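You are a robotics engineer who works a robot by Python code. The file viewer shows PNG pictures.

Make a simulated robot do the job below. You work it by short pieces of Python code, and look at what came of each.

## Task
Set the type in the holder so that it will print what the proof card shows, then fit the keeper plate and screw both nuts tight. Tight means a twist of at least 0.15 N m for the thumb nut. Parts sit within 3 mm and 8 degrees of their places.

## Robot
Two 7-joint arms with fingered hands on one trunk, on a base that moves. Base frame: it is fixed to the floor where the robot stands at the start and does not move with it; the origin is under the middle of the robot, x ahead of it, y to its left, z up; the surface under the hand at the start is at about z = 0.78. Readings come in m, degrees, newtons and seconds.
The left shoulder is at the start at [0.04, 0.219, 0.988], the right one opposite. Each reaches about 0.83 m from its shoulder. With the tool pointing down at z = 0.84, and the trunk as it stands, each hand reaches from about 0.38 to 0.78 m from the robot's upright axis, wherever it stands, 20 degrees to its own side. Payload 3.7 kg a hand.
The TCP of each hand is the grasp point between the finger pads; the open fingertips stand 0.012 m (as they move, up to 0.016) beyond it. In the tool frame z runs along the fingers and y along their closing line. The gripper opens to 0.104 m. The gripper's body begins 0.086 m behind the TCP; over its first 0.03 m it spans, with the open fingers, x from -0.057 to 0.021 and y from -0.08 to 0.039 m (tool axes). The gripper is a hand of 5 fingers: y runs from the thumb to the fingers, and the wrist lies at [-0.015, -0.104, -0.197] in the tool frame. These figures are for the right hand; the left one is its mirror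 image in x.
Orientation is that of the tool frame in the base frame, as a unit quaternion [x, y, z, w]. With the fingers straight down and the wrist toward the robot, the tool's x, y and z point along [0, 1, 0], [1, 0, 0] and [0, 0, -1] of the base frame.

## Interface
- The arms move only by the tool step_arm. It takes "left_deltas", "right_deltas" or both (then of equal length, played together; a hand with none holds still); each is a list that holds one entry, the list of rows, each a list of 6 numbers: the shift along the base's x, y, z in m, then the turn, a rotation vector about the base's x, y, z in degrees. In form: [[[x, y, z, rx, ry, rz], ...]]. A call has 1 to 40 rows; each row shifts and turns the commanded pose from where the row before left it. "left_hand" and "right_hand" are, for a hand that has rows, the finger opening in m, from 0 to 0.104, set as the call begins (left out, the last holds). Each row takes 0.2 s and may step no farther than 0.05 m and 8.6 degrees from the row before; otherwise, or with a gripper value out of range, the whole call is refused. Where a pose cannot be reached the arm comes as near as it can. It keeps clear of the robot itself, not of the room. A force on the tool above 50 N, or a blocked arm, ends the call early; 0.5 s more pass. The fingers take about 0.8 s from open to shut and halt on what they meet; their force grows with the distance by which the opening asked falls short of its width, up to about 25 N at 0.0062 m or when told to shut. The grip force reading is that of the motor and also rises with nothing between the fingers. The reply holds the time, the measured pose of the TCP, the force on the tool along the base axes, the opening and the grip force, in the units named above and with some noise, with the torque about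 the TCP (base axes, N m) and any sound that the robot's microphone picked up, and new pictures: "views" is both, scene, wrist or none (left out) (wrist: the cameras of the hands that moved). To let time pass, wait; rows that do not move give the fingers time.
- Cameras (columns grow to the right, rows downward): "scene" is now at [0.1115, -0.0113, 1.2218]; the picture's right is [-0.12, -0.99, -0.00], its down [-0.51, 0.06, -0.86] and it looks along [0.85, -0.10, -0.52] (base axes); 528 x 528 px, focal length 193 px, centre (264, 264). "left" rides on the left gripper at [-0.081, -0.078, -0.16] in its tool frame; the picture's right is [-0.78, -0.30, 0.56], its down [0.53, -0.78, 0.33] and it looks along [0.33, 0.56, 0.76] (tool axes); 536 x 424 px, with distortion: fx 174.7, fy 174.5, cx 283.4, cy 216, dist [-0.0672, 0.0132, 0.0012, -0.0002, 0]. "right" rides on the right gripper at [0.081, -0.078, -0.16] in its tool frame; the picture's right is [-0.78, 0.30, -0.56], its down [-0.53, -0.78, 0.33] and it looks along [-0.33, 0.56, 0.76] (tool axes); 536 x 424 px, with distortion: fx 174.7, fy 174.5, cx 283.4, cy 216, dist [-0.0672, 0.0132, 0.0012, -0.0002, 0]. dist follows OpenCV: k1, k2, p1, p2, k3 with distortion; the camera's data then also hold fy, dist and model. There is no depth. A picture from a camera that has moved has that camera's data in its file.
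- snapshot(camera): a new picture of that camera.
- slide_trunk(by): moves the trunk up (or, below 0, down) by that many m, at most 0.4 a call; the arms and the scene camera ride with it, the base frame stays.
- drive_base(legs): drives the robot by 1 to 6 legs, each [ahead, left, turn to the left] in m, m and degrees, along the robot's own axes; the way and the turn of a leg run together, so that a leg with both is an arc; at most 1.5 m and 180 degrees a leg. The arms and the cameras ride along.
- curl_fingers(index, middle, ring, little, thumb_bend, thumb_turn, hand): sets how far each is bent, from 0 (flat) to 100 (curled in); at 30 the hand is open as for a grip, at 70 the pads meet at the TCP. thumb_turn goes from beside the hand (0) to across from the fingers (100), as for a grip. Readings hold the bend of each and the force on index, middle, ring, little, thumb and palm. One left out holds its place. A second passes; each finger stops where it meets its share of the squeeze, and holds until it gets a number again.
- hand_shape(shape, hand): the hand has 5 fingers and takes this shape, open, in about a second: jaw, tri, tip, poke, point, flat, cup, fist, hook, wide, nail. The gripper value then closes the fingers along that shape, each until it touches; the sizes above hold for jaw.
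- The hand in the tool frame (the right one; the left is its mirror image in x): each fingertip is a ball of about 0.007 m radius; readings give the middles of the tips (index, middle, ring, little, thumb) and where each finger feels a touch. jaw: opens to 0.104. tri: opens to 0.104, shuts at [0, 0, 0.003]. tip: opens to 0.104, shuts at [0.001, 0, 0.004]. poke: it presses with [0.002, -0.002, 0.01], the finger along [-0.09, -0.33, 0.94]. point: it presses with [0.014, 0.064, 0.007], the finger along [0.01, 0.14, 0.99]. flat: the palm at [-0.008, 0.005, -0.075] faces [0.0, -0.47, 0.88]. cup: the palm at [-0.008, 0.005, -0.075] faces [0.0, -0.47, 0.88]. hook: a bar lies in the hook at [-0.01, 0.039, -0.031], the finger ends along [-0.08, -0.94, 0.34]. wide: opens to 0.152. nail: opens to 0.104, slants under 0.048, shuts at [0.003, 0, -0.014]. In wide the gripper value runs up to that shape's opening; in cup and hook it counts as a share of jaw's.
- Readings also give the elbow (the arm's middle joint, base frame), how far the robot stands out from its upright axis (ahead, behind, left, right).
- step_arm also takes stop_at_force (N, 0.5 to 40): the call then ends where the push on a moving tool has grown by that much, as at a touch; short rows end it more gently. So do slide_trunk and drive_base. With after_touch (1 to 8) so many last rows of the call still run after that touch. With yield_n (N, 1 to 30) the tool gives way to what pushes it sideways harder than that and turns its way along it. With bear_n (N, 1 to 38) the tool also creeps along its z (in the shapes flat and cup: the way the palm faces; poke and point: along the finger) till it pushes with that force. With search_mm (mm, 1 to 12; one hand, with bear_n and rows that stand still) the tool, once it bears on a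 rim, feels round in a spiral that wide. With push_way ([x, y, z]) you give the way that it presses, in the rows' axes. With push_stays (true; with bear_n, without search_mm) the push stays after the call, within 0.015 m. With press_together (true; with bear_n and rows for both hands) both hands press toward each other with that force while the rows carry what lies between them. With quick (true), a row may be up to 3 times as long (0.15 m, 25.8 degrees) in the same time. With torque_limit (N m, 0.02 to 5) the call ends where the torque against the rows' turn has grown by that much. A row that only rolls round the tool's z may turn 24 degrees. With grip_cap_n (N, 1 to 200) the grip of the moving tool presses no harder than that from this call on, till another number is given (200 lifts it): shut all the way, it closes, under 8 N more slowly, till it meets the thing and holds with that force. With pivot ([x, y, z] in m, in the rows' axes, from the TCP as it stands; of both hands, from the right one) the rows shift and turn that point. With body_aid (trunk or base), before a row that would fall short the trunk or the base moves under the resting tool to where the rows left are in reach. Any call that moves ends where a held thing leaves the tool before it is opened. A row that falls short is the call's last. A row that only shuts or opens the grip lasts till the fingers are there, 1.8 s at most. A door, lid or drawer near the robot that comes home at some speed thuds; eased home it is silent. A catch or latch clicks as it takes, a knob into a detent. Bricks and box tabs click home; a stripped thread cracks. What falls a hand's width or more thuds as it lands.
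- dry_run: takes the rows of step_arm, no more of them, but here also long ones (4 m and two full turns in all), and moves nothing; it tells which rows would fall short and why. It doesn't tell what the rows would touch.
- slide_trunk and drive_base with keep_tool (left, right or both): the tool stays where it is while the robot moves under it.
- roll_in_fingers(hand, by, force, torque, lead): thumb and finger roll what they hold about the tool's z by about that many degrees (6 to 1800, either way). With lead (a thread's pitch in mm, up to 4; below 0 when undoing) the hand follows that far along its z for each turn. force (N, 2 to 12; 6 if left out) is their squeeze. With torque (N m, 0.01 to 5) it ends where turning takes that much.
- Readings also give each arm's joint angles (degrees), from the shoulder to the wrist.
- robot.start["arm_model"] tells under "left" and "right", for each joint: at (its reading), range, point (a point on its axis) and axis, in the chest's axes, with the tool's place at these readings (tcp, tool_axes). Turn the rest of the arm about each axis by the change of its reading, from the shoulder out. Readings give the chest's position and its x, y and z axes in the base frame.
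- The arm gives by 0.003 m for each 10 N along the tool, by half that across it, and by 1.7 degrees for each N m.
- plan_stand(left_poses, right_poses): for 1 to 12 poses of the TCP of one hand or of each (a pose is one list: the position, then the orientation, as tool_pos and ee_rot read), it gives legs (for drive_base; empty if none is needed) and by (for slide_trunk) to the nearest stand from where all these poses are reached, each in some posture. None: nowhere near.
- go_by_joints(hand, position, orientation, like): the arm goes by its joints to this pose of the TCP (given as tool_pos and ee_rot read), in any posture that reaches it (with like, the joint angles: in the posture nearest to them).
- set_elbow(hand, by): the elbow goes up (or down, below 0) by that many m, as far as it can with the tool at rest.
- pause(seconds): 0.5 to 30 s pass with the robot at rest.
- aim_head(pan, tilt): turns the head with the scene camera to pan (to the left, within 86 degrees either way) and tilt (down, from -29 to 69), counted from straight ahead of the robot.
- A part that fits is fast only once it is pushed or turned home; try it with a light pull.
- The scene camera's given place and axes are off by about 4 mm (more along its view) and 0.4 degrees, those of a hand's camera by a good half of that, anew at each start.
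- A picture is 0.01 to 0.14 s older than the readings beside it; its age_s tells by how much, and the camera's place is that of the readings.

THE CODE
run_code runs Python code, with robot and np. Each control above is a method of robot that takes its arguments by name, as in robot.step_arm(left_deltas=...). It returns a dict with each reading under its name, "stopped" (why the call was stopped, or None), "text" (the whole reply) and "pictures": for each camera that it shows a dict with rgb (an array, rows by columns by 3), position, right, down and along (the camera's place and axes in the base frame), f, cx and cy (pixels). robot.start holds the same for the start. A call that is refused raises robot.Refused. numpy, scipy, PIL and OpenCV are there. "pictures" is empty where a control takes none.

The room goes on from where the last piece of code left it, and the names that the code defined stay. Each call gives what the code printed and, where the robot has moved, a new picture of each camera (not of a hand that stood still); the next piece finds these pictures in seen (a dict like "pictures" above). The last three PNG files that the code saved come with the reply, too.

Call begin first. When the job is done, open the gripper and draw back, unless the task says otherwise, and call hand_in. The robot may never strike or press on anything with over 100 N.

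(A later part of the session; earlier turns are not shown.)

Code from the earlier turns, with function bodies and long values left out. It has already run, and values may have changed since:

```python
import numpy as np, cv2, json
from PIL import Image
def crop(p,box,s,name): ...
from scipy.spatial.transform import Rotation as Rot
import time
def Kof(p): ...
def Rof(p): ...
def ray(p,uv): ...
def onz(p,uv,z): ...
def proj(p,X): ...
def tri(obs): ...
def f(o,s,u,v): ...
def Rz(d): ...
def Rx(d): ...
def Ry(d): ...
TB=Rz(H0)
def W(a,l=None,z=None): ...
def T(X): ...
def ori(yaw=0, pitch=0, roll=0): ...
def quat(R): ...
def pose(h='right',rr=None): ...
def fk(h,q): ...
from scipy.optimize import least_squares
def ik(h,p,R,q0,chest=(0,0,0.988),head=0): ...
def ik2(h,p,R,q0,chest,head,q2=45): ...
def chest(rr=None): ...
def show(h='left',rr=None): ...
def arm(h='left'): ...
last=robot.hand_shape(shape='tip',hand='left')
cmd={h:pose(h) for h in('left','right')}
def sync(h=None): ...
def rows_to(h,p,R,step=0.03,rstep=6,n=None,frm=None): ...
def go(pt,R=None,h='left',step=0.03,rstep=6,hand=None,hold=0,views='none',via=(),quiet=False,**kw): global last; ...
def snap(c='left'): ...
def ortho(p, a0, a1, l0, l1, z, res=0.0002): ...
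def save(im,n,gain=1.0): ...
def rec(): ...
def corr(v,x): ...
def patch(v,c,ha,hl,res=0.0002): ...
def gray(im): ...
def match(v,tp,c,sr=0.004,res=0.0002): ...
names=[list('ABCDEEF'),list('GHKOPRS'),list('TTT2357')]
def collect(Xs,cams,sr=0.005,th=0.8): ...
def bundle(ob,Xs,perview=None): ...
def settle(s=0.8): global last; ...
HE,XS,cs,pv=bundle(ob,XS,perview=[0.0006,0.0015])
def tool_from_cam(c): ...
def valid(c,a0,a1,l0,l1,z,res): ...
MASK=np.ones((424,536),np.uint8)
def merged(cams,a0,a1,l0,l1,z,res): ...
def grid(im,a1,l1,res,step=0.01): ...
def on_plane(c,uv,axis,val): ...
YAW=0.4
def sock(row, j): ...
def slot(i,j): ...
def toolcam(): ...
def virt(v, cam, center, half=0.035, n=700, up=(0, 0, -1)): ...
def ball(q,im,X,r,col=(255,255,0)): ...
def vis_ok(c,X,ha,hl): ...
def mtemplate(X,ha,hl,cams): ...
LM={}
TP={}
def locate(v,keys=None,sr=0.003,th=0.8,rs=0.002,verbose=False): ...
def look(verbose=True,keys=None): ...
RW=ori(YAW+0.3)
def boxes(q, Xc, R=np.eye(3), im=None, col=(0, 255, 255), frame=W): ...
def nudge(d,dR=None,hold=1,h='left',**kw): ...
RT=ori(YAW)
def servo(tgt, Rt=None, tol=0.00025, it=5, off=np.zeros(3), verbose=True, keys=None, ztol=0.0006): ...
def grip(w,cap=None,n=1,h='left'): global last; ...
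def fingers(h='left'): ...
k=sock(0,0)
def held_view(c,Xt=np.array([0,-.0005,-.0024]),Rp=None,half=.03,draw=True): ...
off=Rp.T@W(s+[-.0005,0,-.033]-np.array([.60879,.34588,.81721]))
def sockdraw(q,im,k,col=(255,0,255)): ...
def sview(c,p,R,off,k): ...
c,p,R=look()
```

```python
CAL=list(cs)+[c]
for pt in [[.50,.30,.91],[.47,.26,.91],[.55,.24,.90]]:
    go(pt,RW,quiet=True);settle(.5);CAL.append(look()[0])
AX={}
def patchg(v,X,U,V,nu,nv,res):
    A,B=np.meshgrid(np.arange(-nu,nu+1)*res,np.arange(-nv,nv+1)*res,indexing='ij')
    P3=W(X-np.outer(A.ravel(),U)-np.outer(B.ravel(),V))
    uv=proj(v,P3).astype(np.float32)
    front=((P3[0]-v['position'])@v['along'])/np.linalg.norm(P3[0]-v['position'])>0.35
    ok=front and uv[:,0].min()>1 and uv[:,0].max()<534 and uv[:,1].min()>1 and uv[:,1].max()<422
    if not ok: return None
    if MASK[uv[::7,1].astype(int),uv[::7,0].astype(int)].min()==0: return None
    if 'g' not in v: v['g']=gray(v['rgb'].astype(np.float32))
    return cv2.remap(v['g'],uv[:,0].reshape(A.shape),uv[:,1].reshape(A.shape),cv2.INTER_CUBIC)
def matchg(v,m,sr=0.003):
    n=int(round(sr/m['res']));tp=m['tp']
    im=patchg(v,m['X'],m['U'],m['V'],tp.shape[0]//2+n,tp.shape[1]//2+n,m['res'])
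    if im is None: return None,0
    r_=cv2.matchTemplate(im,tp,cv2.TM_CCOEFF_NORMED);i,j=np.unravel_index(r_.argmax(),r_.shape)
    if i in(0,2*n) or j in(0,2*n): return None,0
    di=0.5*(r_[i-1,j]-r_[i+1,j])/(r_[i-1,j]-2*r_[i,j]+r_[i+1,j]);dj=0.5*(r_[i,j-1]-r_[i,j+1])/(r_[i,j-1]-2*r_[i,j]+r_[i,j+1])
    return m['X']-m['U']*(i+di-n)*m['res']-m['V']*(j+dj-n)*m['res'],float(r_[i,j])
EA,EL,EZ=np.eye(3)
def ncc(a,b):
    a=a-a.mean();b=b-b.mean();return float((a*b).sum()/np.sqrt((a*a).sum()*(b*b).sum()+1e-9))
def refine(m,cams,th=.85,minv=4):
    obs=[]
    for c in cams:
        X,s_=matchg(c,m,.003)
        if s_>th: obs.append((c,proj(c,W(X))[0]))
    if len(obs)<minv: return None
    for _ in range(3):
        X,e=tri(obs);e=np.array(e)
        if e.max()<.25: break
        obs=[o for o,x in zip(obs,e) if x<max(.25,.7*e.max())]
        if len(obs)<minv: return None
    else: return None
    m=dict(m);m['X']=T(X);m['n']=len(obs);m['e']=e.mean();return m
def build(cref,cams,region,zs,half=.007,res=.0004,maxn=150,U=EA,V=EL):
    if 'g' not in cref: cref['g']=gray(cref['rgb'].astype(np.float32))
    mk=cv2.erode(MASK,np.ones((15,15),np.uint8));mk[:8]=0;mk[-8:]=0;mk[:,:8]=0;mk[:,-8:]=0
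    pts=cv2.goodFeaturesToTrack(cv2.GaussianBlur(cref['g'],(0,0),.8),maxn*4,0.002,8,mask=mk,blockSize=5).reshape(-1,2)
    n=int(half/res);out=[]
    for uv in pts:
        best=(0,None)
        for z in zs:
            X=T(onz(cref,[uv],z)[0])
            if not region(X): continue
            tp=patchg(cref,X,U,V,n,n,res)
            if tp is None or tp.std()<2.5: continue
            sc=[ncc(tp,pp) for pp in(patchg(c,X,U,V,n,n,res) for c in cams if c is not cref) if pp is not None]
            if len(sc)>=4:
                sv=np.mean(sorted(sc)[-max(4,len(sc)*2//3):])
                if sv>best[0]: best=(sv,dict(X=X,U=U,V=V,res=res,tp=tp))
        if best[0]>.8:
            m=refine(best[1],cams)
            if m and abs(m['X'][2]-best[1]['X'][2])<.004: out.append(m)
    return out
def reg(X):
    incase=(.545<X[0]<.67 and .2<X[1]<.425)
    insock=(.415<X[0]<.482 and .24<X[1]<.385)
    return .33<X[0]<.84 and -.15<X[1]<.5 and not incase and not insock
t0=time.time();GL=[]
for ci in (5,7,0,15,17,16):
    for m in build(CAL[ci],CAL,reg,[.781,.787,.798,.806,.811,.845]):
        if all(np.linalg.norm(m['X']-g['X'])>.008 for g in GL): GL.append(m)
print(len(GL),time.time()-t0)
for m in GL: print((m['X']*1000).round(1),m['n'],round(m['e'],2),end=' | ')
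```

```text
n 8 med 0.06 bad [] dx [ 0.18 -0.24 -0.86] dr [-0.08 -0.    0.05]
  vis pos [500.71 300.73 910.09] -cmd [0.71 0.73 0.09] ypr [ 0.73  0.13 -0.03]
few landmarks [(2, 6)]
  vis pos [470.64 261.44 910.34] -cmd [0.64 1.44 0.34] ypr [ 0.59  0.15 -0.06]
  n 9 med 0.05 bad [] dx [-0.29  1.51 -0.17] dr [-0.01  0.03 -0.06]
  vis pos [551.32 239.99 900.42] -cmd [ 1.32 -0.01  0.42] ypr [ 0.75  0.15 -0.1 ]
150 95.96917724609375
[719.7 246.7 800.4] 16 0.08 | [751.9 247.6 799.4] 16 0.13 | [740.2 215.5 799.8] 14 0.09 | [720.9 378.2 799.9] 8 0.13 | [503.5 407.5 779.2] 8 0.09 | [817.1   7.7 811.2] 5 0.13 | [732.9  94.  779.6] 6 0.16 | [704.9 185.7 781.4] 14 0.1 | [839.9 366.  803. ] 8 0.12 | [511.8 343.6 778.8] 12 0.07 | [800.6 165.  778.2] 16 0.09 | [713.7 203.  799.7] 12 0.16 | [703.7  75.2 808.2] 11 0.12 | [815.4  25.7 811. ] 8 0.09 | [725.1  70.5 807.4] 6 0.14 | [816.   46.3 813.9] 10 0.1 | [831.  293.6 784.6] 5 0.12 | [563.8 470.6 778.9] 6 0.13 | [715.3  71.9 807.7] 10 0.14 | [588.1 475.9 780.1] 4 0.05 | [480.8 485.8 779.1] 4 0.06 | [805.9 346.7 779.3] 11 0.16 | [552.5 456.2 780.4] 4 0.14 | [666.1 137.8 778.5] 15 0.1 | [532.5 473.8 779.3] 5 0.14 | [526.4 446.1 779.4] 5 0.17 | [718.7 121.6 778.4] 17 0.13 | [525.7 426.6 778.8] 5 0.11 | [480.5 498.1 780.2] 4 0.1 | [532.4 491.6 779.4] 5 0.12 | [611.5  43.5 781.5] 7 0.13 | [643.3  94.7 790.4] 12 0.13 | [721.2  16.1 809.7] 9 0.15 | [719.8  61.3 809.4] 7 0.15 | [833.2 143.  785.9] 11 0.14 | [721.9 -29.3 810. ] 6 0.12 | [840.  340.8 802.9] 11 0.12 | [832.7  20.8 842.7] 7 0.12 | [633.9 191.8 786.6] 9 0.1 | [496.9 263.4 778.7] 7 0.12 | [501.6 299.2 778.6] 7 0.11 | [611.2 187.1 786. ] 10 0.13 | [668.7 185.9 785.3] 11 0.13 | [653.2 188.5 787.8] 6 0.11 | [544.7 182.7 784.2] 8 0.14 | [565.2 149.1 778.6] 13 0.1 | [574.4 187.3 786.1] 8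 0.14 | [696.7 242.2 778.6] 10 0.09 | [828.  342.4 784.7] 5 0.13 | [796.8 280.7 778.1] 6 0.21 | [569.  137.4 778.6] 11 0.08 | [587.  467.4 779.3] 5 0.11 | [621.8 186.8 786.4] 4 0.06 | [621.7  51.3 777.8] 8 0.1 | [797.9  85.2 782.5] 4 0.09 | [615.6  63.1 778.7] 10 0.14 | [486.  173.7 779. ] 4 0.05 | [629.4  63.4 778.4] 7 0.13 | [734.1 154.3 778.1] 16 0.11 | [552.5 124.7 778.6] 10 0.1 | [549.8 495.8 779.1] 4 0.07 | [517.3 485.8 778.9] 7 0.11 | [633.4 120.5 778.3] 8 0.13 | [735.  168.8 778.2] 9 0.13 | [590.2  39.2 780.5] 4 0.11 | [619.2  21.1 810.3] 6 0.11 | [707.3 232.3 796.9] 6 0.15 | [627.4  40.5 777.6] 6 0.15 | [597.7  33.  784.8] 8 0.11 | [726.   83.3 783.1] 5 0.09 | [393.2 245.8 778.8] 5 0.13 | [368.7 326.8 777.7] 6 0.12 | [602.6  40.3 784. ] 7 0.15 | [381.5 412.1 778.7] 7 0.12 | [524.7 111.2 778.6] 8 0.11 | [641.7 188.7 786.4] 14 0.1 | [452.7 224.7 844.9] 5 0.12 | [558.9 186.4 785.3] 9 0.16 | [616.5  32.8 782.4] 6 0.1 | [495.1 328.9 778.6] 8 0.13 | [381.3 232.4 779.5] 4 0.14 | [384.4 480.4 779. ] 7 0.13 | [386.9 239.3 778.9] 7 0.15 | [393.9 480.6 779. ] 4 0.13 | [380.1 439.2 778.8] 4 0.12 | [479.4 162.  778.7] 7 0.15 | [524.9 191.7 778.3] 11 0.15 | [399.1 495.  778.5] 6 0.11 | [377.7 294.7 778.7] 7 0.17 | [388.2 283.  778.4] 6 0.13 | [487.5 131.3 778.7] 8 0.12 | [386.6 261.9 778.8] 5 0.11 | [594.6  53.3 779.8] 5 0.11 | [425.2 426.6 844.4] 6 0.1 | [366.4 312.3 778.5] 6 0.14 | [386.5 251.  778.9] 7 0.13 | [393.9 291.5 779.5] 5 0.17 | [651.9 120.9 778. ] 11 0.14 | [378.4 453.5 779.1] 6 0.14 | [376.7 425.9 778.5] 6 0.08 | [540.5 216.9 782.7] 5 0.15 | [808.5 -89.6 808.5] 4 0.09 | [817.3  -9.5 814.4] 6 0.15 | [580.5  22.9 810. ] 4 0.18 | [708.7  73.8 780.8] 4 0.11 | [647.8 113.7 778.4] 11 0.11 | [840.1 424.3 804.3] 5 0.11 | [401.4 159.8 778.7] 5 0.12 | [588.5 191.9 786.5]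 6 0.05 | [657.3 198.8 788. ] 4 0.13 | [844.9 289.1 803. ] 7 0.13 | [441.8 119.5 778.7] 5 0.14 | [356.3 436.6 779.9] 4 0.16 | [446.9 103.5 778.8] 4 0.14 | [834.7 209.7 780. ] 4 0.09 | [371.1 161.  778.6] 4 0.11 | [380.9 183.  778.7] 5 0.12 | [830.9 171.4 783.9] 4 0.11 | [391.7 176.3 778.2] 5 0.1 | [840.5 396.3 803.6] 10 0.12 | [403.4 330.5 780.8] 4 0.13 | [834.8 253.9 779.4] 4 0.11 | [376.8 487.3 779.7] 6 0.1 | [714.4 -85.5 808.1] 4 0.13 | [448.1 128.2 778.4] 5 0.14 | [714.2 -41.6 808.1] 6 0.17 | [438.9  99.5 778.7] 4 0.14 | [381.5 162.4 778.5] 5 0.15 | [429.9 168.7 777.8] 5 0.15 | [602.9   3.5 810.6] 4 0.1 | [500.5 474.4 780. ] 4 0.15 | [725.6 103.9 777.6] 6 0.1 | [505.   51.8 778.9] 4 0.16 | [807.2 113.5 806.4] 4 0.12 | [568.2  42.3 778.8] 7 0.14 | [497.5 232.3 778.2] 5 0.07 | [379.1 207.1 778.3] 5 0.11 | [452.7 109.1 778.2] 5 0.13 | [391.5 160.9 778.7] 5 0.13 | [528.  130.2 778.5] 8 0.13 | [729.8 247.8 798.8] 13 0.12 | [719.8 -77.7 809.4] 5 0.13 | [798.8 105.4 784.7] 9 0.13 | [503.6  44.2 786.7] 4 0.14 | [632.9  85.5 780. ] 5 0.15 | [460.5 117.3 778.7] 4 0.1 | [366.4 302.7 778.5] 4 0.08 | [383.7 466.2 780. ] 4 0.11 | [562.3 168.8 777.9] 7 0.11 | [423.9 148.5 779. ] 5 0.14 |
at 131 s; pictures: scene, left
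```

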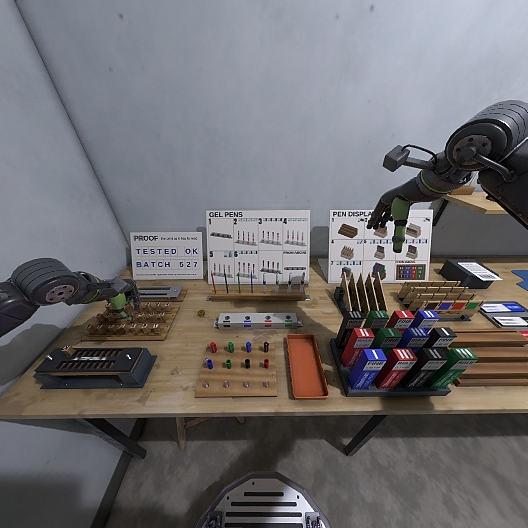

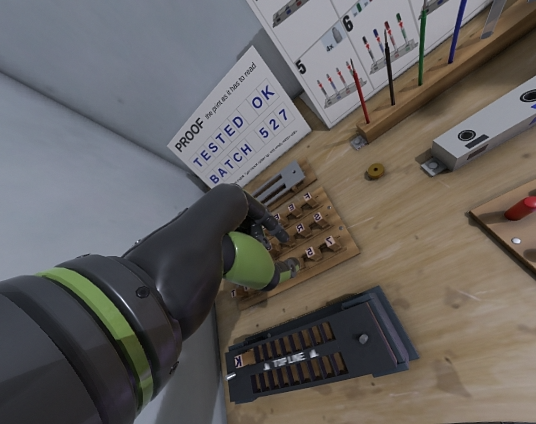

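```python
FACE={k:dict(X=LM.get(k,slot(*k) if isinstance(k,tuple) else None),U=EA,V=EL,res=.0002,tp=gray(TP[k]),w=.07) for k in TP}
gone={(1,2)}
def pnp(c,ms,sr=.003,th=.8,verbose=False,rs=.002):
    ob=[]
    for m in ms:
        X,s_=matchg(c,m,sr)
        if s_>th: ob.append((W(m['X']),proj(c,W(X))[0],m.get('w',.15)))
    if len(ob)<5: print('few landmarks',len(ob));return c,0
    P3=np.array([o[0] for o in ob]);uv=np.array([o[1] for o in ob]);w=np.array([o[2] for o in ob])[:,None]
    def mk(x):
        q=dict(c);q['position']=c['position']+W(x[:3]);R2=Rot.from_rotvec(W(x[3:])).as_matrix()@Rof(c);q['right'],q['down'],q['along']=R2.T;return q
    s_=least_squares(lambda x:np.r_[((proj(mk(x),P3)-uv)/w).ravel(),x[:3]/0.0007,x[3:]/rs],np.zeros(6),x_scale=0.001,loss='soft_l1')
    s_=least_squares(lambda x:np.r_[((proj(mk(x),P3)-uv)/w).ravel(),x[:3]/0.0007,x[3:]/rs],s_.x,x_scale=0.001,loss='cauchy',f_scale=1.5)
    e=np.linalg.norm(proj(mk(s_.x),P3)-uv,axis=1)
    if verbose: print('  n',len(ob),'med',np.median(e).round(2),'nbad',(e>.4).sum(),'dx',(s_.x[:3]*1000).round(2),'dr',np.degrees(s_.x[3:]).round(2))
    return mk(s_.x),len(ob)
GL=[m for m in GL if abs(m['X'][2]-.7786)<.0009 or m['n']>=8 or abs(m['X'][2]-.845)<.001]
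for it in range(2):
    CAL=[pnp(c,GL+[m for k_,m in FACE.items() if i<14 or k_ not in gone])[0] for i,c in enumerate(CAL)]
    GL=[x for x in(refine(m,CAL) for m in GL) if x]
print(len(GL))
for i,c in enumerate(CAL):
    c2,n=pnp(c,GL);pa=tool_from_cam(c)[0];pb=tool_from_cam(c2)[0];print(i,n,(T(pb-pa)*1000).round(2),end=' | ')
def locate(v,keys=None,verbose=False):
    return pnp(corr(v,HE),GL+[m for k_,m in FACE.items() if k_ not in gone and k_!=cur],verbose=verbose)
cur=None
t0=time.time();look();print(time.time()-t0)
print([(k_,(T(tool_from_cam(a)[0]-tool_from_cam(b)[0])*1000).round(2)) for k_,(a,b) in enumerate(zip(CAL,cs))])
```

```text
92
0 65 [0.03 0.05 0.  ] | 1 61 [-0.03  0.01  0.  ] | 2 78 [-0.04  0.02 -0.01] | 3 48 [-0.04 -0.17 -0.01] | 4 20 [-0.09 -0.02  0.04] | 5 34 [-0.05  0.04 -0.06] | 6 26 [ 0.15  0.08 -0.21] | 7 49 [ 0.05 -0.06  0.02] | 8 58 [ 0.05 -0.08 -0.06] | 9 49 [ 0.1  -0.07 -0.01] | 10 37 [0.04 0.03 0.04] | 11 18 [ 0.26  0.02 -0.24] | 12 32 [ 0.16  0.1  -0.21] | 13 73 [-0.09 -0.03 -0.01] | 14 59 [-0.01 -0.01  0.02] | 15 79 [-0.02  0.01  0.  ] | 16 74 [0.02 0.   0.  ] | 17 75 [-0.03 -0.04 -0.01] |   n 83 med 0.09 nbad 1 dx [-0.4   1.35 -0.21] dr [ 0.02 -0.   -0.06]
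  vis pos [551.29 239.9  900.46] -cmd [ 1.29 -0.1   0.46] ypr [ 0.74  0.18 -0.07]
1.0635461807250977
[(0, array([ 0.04, -0.  ,  0.05])), (1, array([-0.08,  0.05, -0.25])), (2, array([ 0.07,  0.13, -0.2 ])), (3, array([-0.02, -0.05, -0.07])), (4, array([ 0.13,  0.01, -0.  ])), (5, array([-0.05,  0.04, -0.02])), (6, array([ 0.09, -0.01, -0.05])), (7, array([-0.  ,  0.02, -0.01])), (8, array([-0.09,  0.01,  0.12])), (9, array([ 0.15, -0.1 , -0.07])), (10, array([-0.02,  0.04, -0.04])), (11, array([ 0.03,  0.08, -0.08])), (12, array([ 0.03,  0.  , -0.01])), (13, array([ 0.04, -0.04, -0.04]))]
at 131 s; pictures: none, as the robot has not moved
```

```python
ST={}
def pick(ij,dz=-.002):
    global cur
    cur=ij;s=slot(*ij);p0=T(cmd['left'][0])
    zt=max(p0[2],.895)
    go(s+[0,0,.024],hand=0.024,via=[[p0[0],p0[1],zt],[s[0],s[1],zt-.02 if p0[0]>.52 else zt]],hold=1,quiet=True);assert not last['stopped'],last['stopped']
    settle(.5)
    c,p,R=look(False)
    X,sc=matchg(c,FACE[ij]);print('face',names[ij[0]][ij[1]],None if X is None else((X-s)*1000).round(2),round(sc,2))
    assert X is not None and np.abs(X-s).max()<.0012
    e=s+[.0004,0,.022]-p;er=Rot.from_matrix(RT@R.T).as_rotvec(degrees=True)
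    assert np.abs(e).max()<.008
    dR=Rot.from_rotvec(er,degrees=True).as_matrix()
    nudge(e,dR,hold=0);nudge([0,0,-.022+dz],step=.008,stop_at_force=4);assert not last['stopped'],last['stopped']
    settle(.5)
    c,p,R=servo(s+[.0004,0,dz],tol=.0004,it=3,verbose=False,ztol=.0007);print('  pregrasp err',((s+[.0004,0,dz]-p)*1000).round(2))
    grip(0.0,cap=7.5);fingers()
    assert .006<last['left_gripper_width']<.011
    c,p,R=look(False)
    X,sc=matchg(c,FACE[ij]);print('  face after grip',None if X is None else((X-s)*1000).round(2),round(sc,2))
    ST.update(ij=ij,R=R,off=R.T@W(s+[0,0,-.033]-p),Rp=R.T@TB@Rz(YAW),grasp=c)
    gone.add(ij)
    nudge([0,0,.016],step=.008,hold=0)
def face_in_hand(c,p,R):
    m=dict(FACE[ST['ij']]);m['X']=p+T(R@ST['off'])+[0,0,.033]
    global MASK
    M=MASK;MASK=np.ones_like(M)
    try: X,sc=matchg(c,m)
    finally: MASK=M
    return (None if X is None else (X-m['X'])),sc
def hover(row,j,hz=.003):
    k=sock(row,j);ST['k']=k;p0=T(cmd['left'][0]);off=ST['off']
    zt=.915
    go(k+[0,0,.070],via=[[p0[0],p0[1],zt]],hold=1,quiet=True);assert not last['stopped'],last['stopped']
    settle(.5);c,p,R=look(False)
    d,sc=face_in_hand(c,p,R);print('  in hand',None if d is None else(d*1000).round(2),round(sc,2),'w',last['left_gripper_width'])
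    if d is not None and sc>.6 and np.abs(d).max()<.0015: ST['off']=off=off+R.T@W(d)
    e=k+[0,0,.039]-(p+T(R@off));assert np.abs(e).max()<.008,e
    nudge([e[0],e[1],0],hold=0);nudge([0,0,e[2]-.039+hz+.001],step=.01,stop_at_force=3);assert not last['stopped'],last['stopped']
    settle(.5)
    c,p,R=servo(k+[0,0,hz],off=off,Rt=ST['R'],tol=.00035,it=4,verbose=False,ztol=.0012)
    ST['e']=p+T(R@off)-k;print('  foot - socket',(ST['e']*1000).round(2));ST['c']=c
    save(sview(c,p,R,off,k),'a.png')
def insert(depth=.0095,w=0.019):
    k=ST['k']
    nudge([0,0,-ST['e'][2]-depth],step=.002,stop_at_force=2.5,hold=0);st=last['stopped'];settle(.5)
    c,p,R=look(False);e=p+T(R@ST['off'])-k;d,sc=face_in_hand(c,p,R)
    print('  inserted',(e*1000).round(2),'face',None if d is None else(d*1000).round(2),'F',T(last['left_contact_force']).round(1),'stop',bool(st))
    save(sview(c,p,R,ST['off'],k),'b.png')
    assert e[2]<-depth+.0025 and d is not None and np.abs(d).max()<.002,'not in'
    grip(w,n=3);print('  open',last['left_gripper_width'],last['left_finger forces'])
    nudge([0,0,.024],step=.008,hold=0);nudge([.03,0,.008]);settle(.5)
    c,p,R=look(False);m=dict(FACE[ST['ij']]);m['X']=np.r_[k[:2],.8683];X,sc=matchg(c,m)
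    print('  seated',None if X is None else((X-m['X'])*1000).round(2),round(sc,2))
    save(grid(ortho(c,.41,.49,.19,.43,.8683,.0002)*1.5,.49,.43,.0002),'c.png')
pick((1,3));hover(0,1)
```

```text
face O None 0
Traceback (most recent call last):
  File "code33", line 57, in <module>
    pick((1,3));hover(0,1)
    ~~~~^^^^^^^
  File "code33", line 11, in pick
    assert X is not None and np.abs(X-s).max()<.0012
           ^^^^^^^^^^^^^^^^^^^^^^^^^^^^^^^^^^^^^^^^^
AssertionError
at 138 s; pictures: scene, left
```

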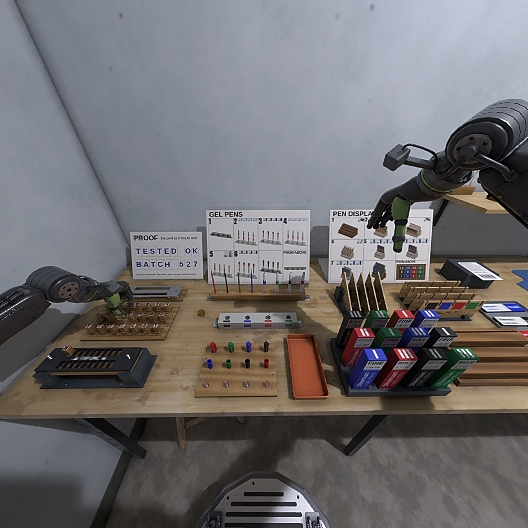

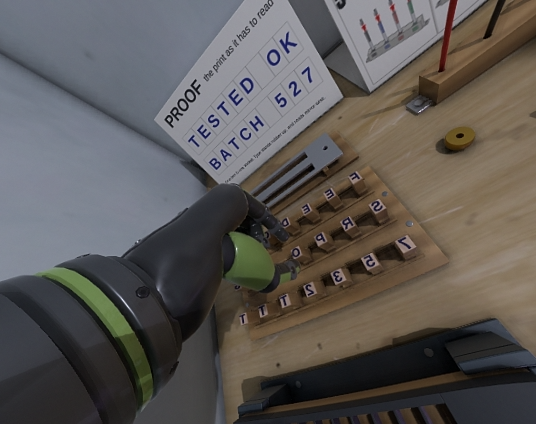

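```python
def mface(c,ij,X,sr=.003):
    global MASK
    m=dict(FACE[ij]);m['X']=np.array(X);m['tp']=np.ascontiguousarray(m['tp'][6:-6,5:-5])
    M=MASK;MASK=np.ones_like(M)
    try: Y,sc=matchg(c,m,sr)
    finally: MASK=M
    return (None if Y is None else Y-m['X']),sc
def mm(d): return None if d is None else (np.array(d)*1000).round(2)
def face_in_hand(c,p,R): return mface(c,ST['ij'],p+T(R@ST['off'])+[0,0,.033])
def pick(ij,dz=-.002,there=False):
    global cur
    cur=ij;s=slot(*ij);p0=T(cmd['left'][0])
    zt=max(p0[2],.895)
    if not there:
        go(s+[0,0,.024],hand=0.024,via=[[p0[0],p0[1],zt],[s[0],s[1],.875]],hold=1,quiet=True);assert not last['stopped'],last['stopped']
        settle(.5)
    c,p,R=look(False)
    d,sc=mface(c,ij,s);print('face',names[ij[0]][ij[1]],mm(d),round(sc,2))
    assert d is not None and np.abs(d).max()<.0012
    e=s+[.0004,0,.022]-p;er=Rot.from_matrix(RT@R.T).as_rotvec(degrees=True)
    assert np.abs(e).max()<.008
    dR=Rot.from_rotvec(er,degrees=True).as_matrix()
    nudge(e,dR,hold=0);nudge([0,0,-.022+dz],step=.008,stop_at_force=4);assert not last['stopped'],last['stopped']
    settle(.5)
    c,p,R=servo(s+[.0004,0,dz],tol=.0004,it=3,verbose=False,ztol=.0007);print('  pregrasp err',mm(s+[.0004,0,dz]-p))
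    grip(0.0,cap=7.5);fingers()
    assert .006<last['left_gripper_width']<.011
    c,p,R=look(False)
    d,sc=mface(c,ij,s);print('  face after grip',mm(d),round(sc,2))
    ST.update(ij=ij,R=R,off=R.T@W(s+[0,0,-.033]-p),grasp=c)
    gone.add(ij)
    nudge([0,0,.016],step=.008,hold=0)
def insert(depth=.0095,w=0.019):
    k=ST['k']
    nudge([0,0,-ST['e'][2]-depth],step=.002,stop_at_force=2.5,hold=0);st=last['stopped'];settle(.5)
    c,p,R=look(False);e=p+T(R@ST['off'])-k;d,sc=face_in_hand(c,p,R)
    print('  inserted',mm(e),'face',mm(d),'F',T(last['left_contact_force']).round(1),'stop',bool(st))
    save(sview(c,p,R,ST['off'],k),'b.png')
    assert e[2]<-depth+.0025 and d is not None and np.abs(d).max()<.002,'not in'
    grip(w,n=3);print('  open',last['left_gripper_width'],last['left_finger forces'])
    nudge([0,0,.024],step=.008,hold=0);nudge([.03,0,.008]);settle(.5)
    c,p,R=look(False);d,sc=mface(c,ST['ij'],np.r_[k[:2],.8683])
    print('  seated',mm(d),round(sc,2))
    save(grid(ortho(c,.41,.49,.19,.43,.8683,.0002)*1.5,.49,.43,.0002),'c.png')
    assert d is not None and np.abs(d).max()<.002
pick((1,3),there=True);hover(0,1)
```

```text
face O [0.09 0.07 0.  ] 0.96
  pregrasp err [-0.39  0.51 -0.45]
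  w 0.0058 g 7.9 ff [7.7, 0.1, 0.0, 0.0, 7.9, 0.0] tips [-0.0015, 0.0095, 0.0047] [0.0002, -0.0131, 0.0029] F [-0.   0.4  0.2] {'left_touch': [[-0.0013, 0.0062, 0.0036], None, None, None, [-0.001, -0.0067, 0.0036]]}
Traceback (most recent call last):
  File "code34", line 47, in <module>
    pick((1,3),there=True);hover(0,1)
    ~~~~^^^^^^^^^^^^^^^^^^
  File "code34", line 28, in pick
    assert .006<last['left_gripper_width']<.011
           ^^^^^^^^^^^^^^^^^^^^^^^^^^^^^^^^^^^^
AssertionError
at 146 s; pictures: scene, left
```

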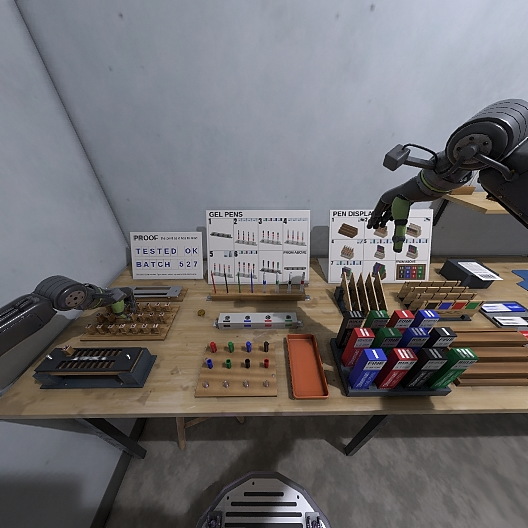

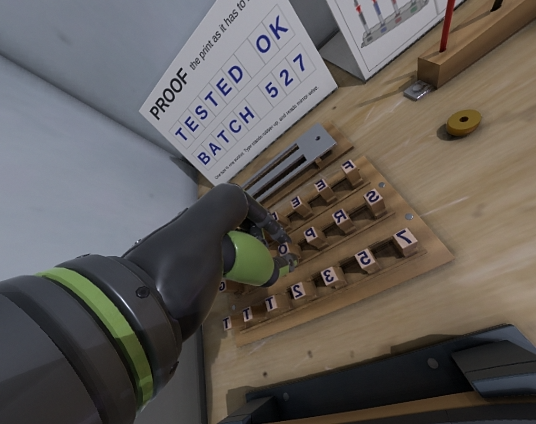

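```python
def after_grip(ij):
    s=slot(*ij);t=last['left_touch']
    assert t[0] is not None and t[4] is not None and .010<t[0][1]-t[4][1]<.016,t
    c,p,R=look(False)
    d,sc=mface(c,ij,s);print('  face after grip',mm(d),round(sc,2))
    ST.update(ij=ij,R=R,off=R.T@W(s+[0,0,-.033]-p),grasp=c)
    gone.add(ij)
    nudge([0,0,.016],step=.008,hold=0)
def pick(ij,dz=-.002,there=False):
    global cur
    cur=ij;s=slot(*ij);p0=T(cmd['left'][0])
    zt=max(p0[2],.895)
    if not there:
        go(s+[0,0,.024],hand=0.024,via=[[p0[0],p0[1],zt],[s[0],s[1],.875]],hold=1,quiet=True);assert not last['stopped'],last['stopped']
        settle(.5)
    c,p,R=look(False)
    d,sc=mface(c,ij,s);print('face',names[ij[0]][ij[1]],mm(d),round(sc,2))
    assert d is not None and np.abs(d).max()<.0012
    e=s+[.0004,0,.022]-p;er=Rot.from_matrix(RT@R.T).as_rotvec(degrees=True)
    assert np.abs(e).max()<.008
    dR=Rot.from_rotvec(er,degrees=True).as_matrix()
    nudge(e,dR,hold=0);nudge([0,0,-.022+dz],step=.008,stop_at_force=4);assert not last['stopped'],last['stopped']
    settle(.5)
    c,p,R=servo(s+[.0004,0,dz],tol=.0005,it=2,verbose=False,ztol=.0007);print('  pregrasp err',mm(s+[.0004,0,dz]-p))
    grip(0.0,cap=7.5);fingers()
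    after_grip(ij)
after_grip((1,3));hover(0,1)
```

```text
face after grip [1.04 0.76 0.  ] 0.96
  in hand [1.26 0.76 0.  ] 0.96 w 0.0063
  foot - socket [ 0.01 -0.06  2.29]
at 153 s; pictures: scene, left, a.png
```

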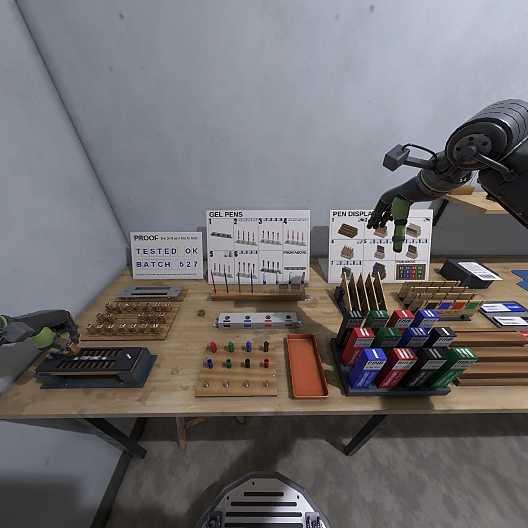

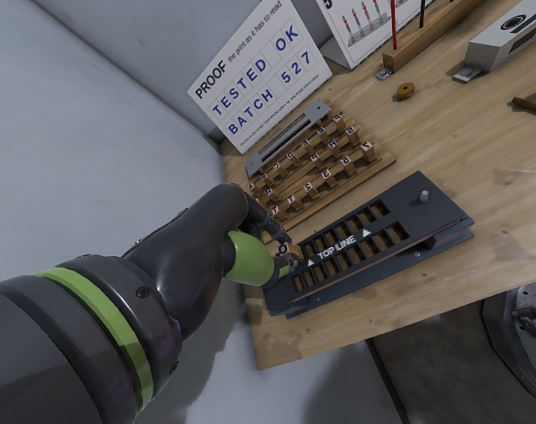

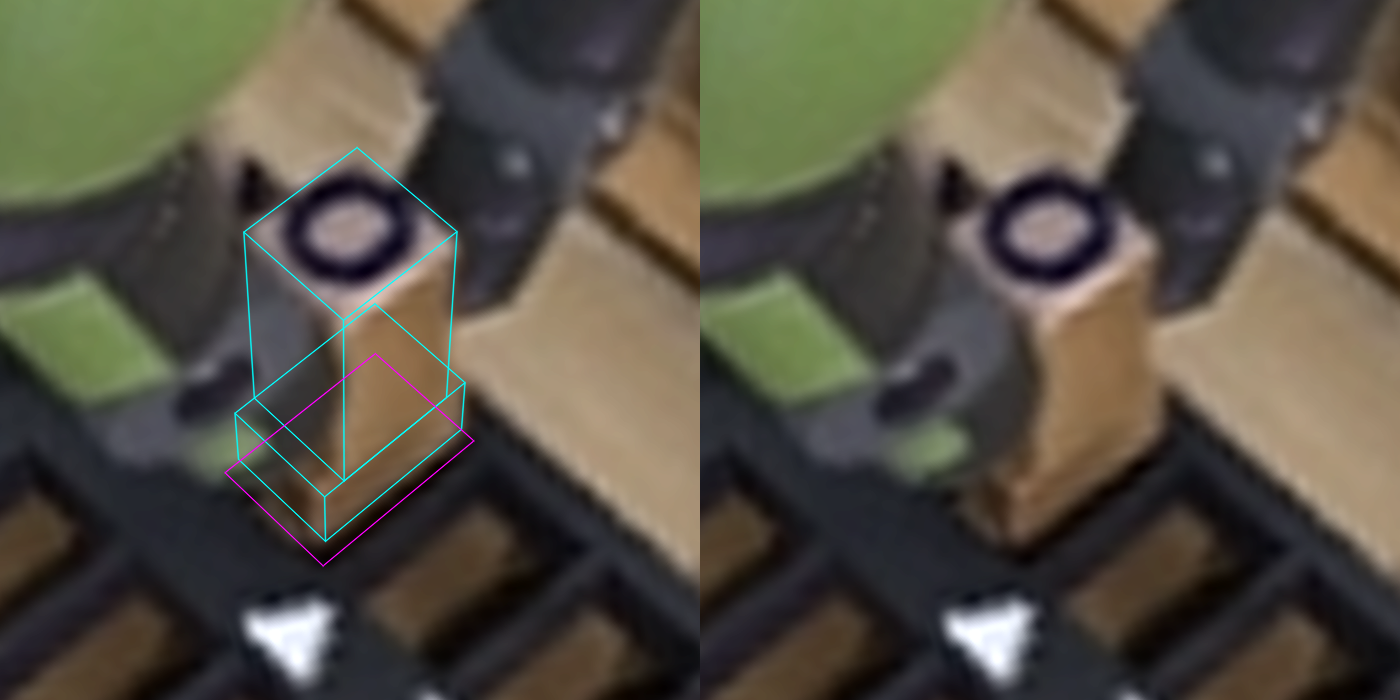

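```python
from scipy.ndimage import map_coordinates
def foot_fit(c,X,dbg=False):
    # X: predicted centre of the foot's bottom; returns (da,dl)
    rgb=c['rgb'].astype(np.float32);ch=np.sqrt(np.clip(rgb[:,:,0]-0.6*rgb[:,:,2],0,None)+4)
    ha,hl=.0085,.0058;g=.0006
    t=np.linspace(0,1,12)[:,None]
    E=[(np.array([-ha+.001,-hl,0])*(1-t)+np.array([ha-.001,-hl,0])*t,np.array([0,-1.,0]),1.),
       (np.array([-ha,-hl+.0008,0])*(1-t)+np.array([-ha,-hl+.005,0])*t,np.array([-1.,0,0]),.6),
       (np.array([ha,-hl,.0005])*(1-t)+np.array([ha,-hl,.005])*t,np.array([.7,-.7,0]),.5)]
    ds=np.arange(-.003,.00301,.0001);DA,DL=np.meshgrid(ds,ds,indexing='ij');D=np.stack([DA.ravel(),DL.ravel(),0*DA.ravel()],1)
    sc=0
    for P_,n,w in E:
        Q=X+D[:,None]+(P_@Rz(YAW).T)[None]
        a=proj(c,W((Q-n*g).reshape(-1,3)));b=proj(c,W((Q+n*g).reshape(-1,3)))
        sc=sc+w*(map_coordinates(ch,a[:,::-1].T,order=3)-map_coordinates(ch,b[:,::-1].T,order=3)).reshape(len(D),-1).mean(1)
    i=sc.argmax();return D[i],float(sc[i])
c=ST['c'];p,R=tool_from_cam(c);p=T(p)
d,sc=foot_fit(c,p+T(R@ST['off']));print(mm(d),sc)
save(sview(c,p,R,ST['off']+R.T@W(d),ST['k']),'a.png')
```

```text
[-0.1 -0.5 -0. ] 3.6520533561706543
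at 153 s; pictures: a.png
```

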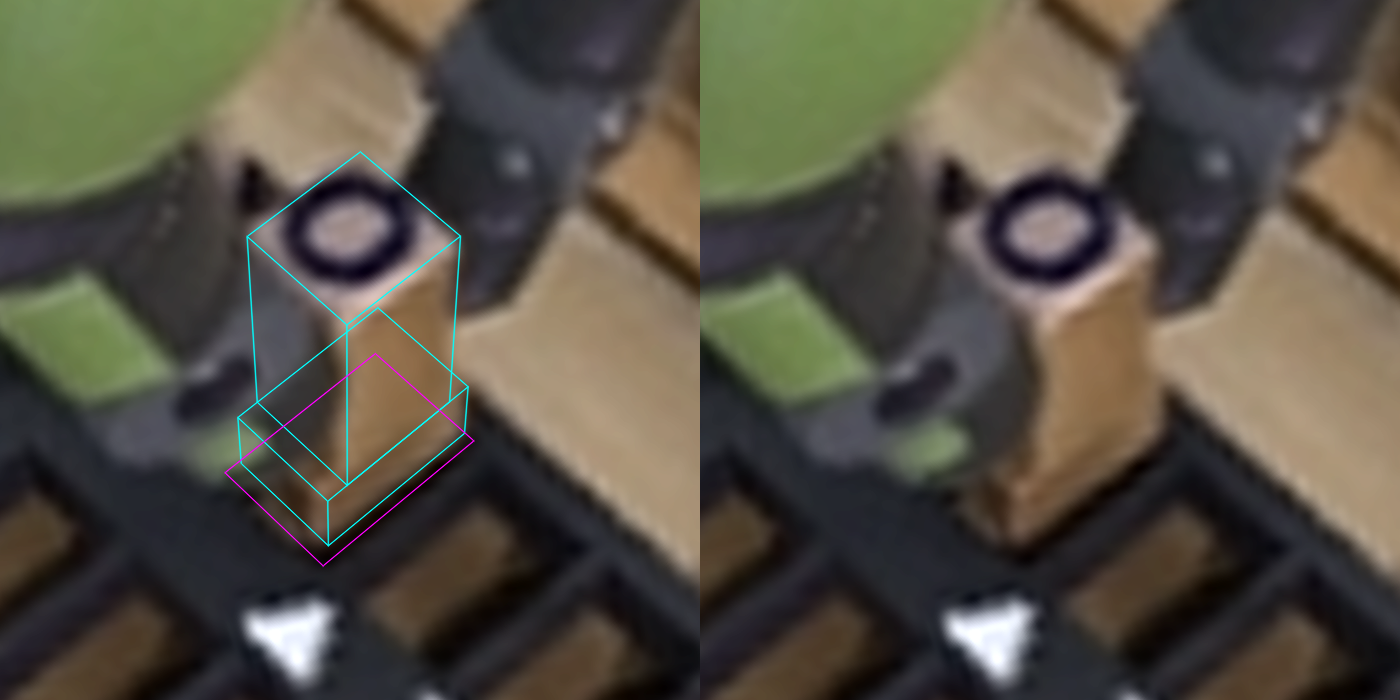

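```python
def recentre(d):
    ST['off']=ST['off']+ST['R'].T@W(d);k=ST['k']
    c,p,R=servo(k+[0,0,.003],off=ST['off'],Rt=ST['R'],tol=.00035,it=4,verbose=False,ztol=.0012)
    ST['e']=p+T(R@ST['off'])-k;print('  foot - socket',mm(ST['e']));ST['c']=c
    save(sview(c,p,R,ST['off'],k),'a.png')
def hover(row,j,hz=.003):
    k=sock(row,j);ST['k']=k;p0=T(cmd['left'][0]);off=ST['off']
    zt=.915
    go(k+[0,0,.070],via=[[p0[0],p0[1],zt]],hold=1,quiet=True);assert not last['stopped'],last['stopped']
    settle(.5);c,p,R=look(False)
    d,sc=face_in_hand(c,p,R);print('  in hand',mm(d),round(sc,2),'w',last['left_gripper_width'])
    assert d is not None and sc>.6 and np.abs(d).max()<.0022
    ST['off']=off=off+R.T@W(d*np.array([.5,.4,0]))
    e=k+[0,0,.039]-(p+T(R@off));assert np.abs(e).max()<.008,e
    nudge([e[0],e[1],0],hold=0);nudge([0,0,e[2]-.039+hz+.001],step=.01,stop_at_force=3);assert not last['stopped'],last['stopped']
    settle(.5);recentre(np.zeros(3))
    c=ST['c'];p,R=tool_from_cam(c);d,sc=foot_fit(c,T(p)+T(R@off));print('  foot fit',mm(d),round(sc,1))
recentre(np.array([-.0006,-.0004,0]));insert()
```

```text
foot - socket [0.09 0.11 3.12]
  inserted [-0.36  0.15 -9.16] face [0.57 0.35 0.  ] F [ 0.4  0.  -0.7] stop False
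  open 0.0194 [0.0, 0.0, 0.0, 0.0, 0.0, 0.1]
  seated [-0.4  -0.75  0.  ] 0.97
at 160 s; pictures: scene, left, a.png, b.png, c.png
```

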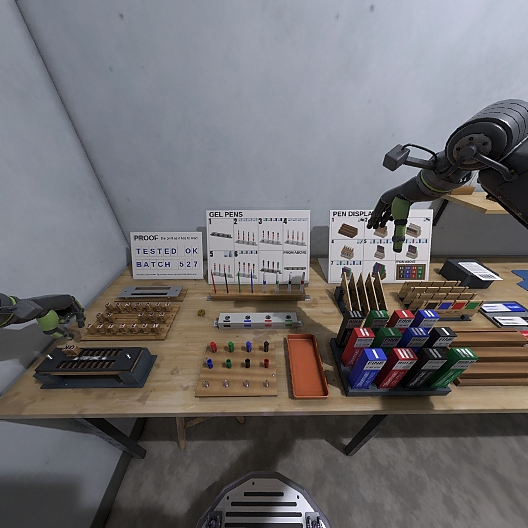

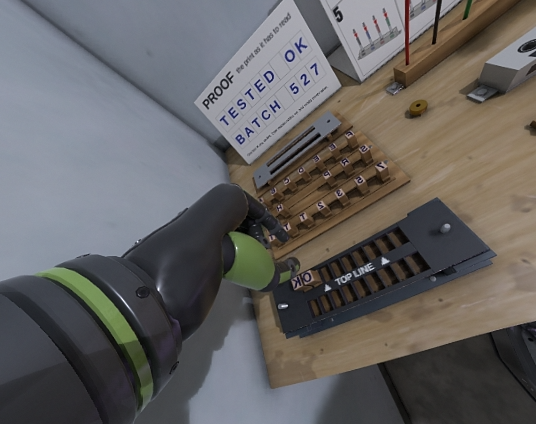

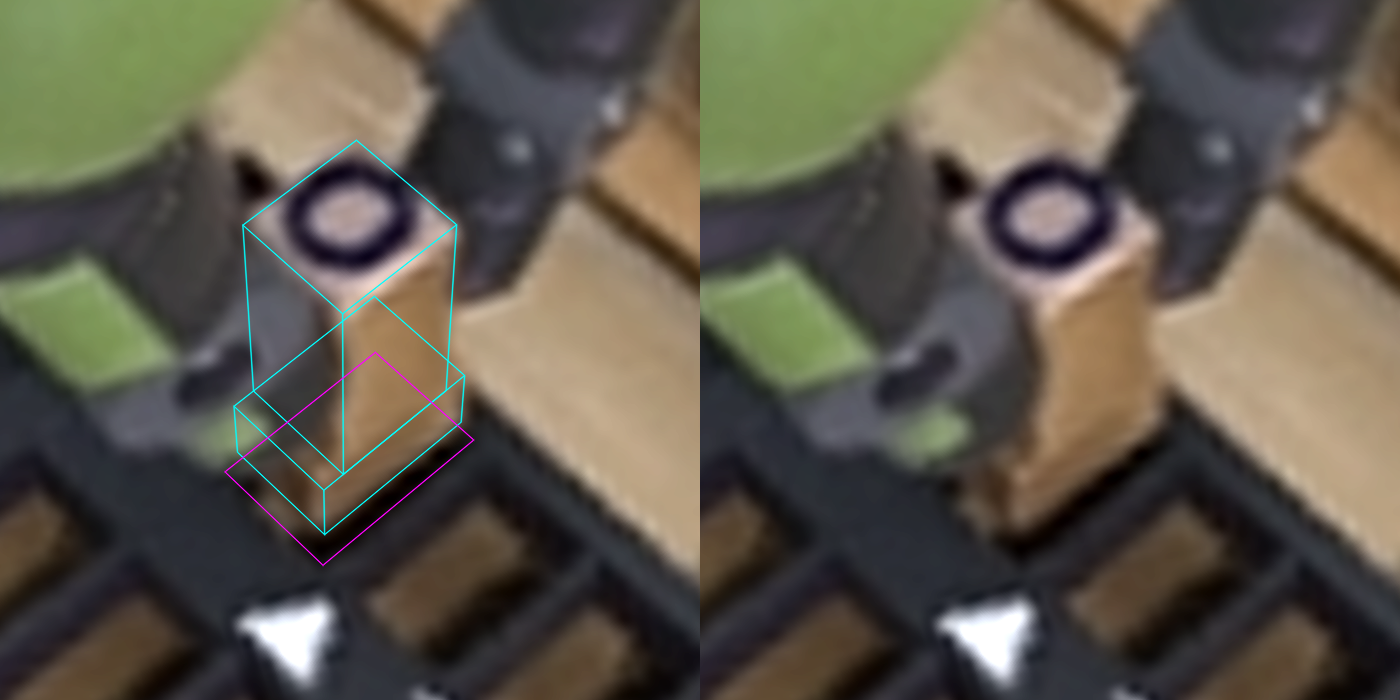

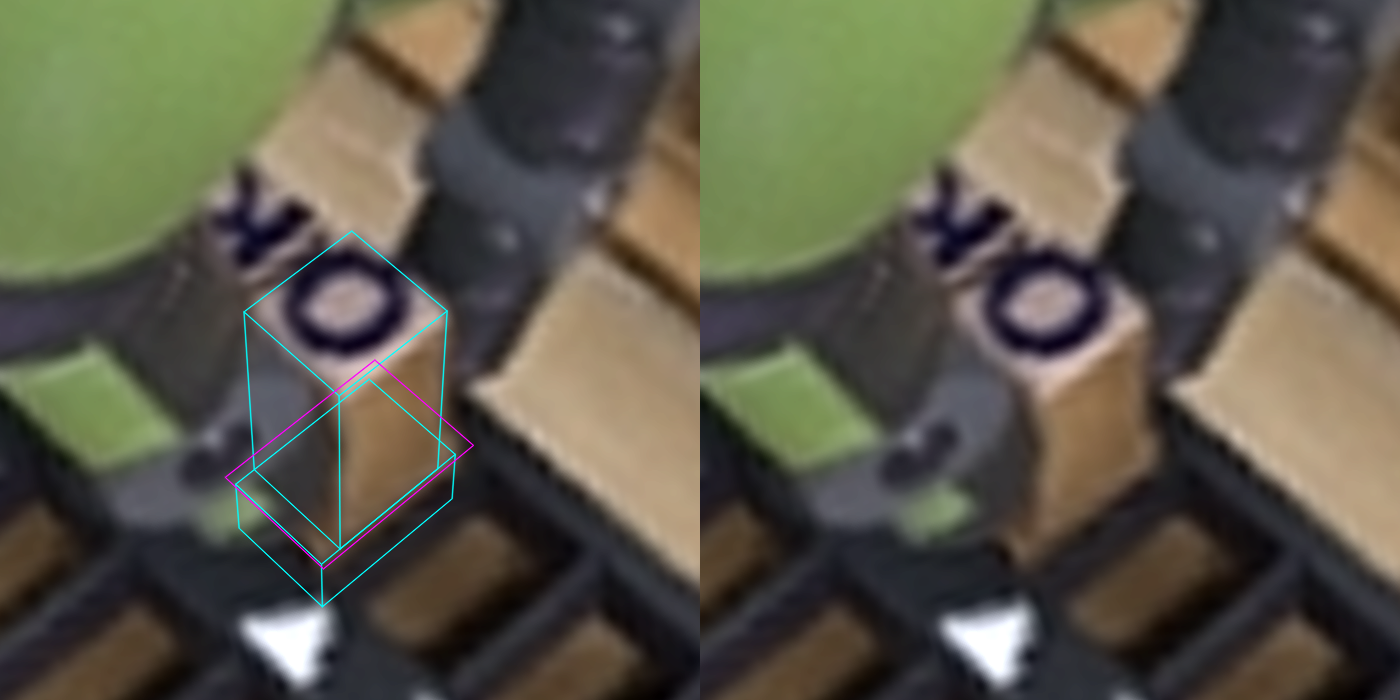

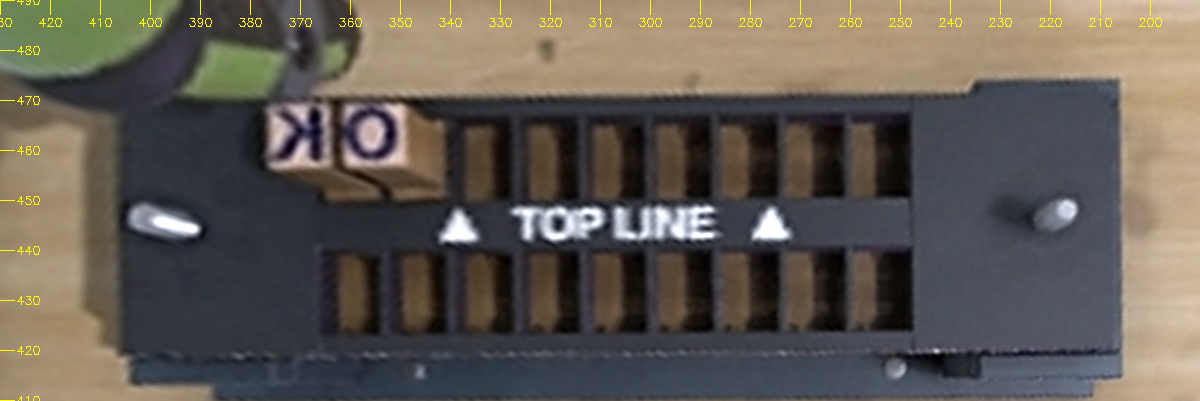

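```python
import os
def setpiece(ij,row,j,dz=-.002,depth=.0095,w=.019):
    pick(ij,dz);hover(row,j);insert(depth,w)
    a=np.array(Image.open('a.png'));b=np.array(Image.open('b.png'));c_=np.array(Image.open('c.png'))
    top=cv2.resize(np.hstack([a[:,:700],b[:,:700],b[:,700:]]),(1200,400),interpolation=cv2.INTER_AREA)
    for n in 'abc': os.remove(n+'.png')
    Image.fromarray(np.vstack([top,c_[:,:1200]])).save('d.png')
setpiece((0,3),0,3)
```

```text
face D [0.06 0.03 0.  ] 0.95
  pregrasp err [-0.09 -0.22  0.6 ]
  w 0.0083 g 7.4 ff [6.7, 0.0, 0.1, 0.1, 6.8, 0.1] tips [-0.0017, 0.0101, 0.0033] [-0.0008, -0.0127, 0.0028] F [0.5 0.4 0.4] {'left_touch': [[-0.0011, 0.006, 0.0042], None, None, None, [0.0004, -0.007, 0.0023]]}
  face after grip [ 0.53 -0.33  0.  ] 0.96
  in hand [0.42 0.02 0.  ] 0.96 w 0.0088
  foot - socket [0.14 0.23 3.04]
  foot fit [-0.6 -0.6 -0. ] 4.0
  inserted [  0.37   0.16 -10.2 ] face [ 0.09 -0.3   0.  ] F [0.6 0.7 0.1] stop False
  open 0.0188 [0.0, 0.1, 0.0, 0.0, 0.1, 0.0]
  seated [-0.13 -0.99  0.  ] 0.98
at 184 s; pictures: scene, left, d.png
```

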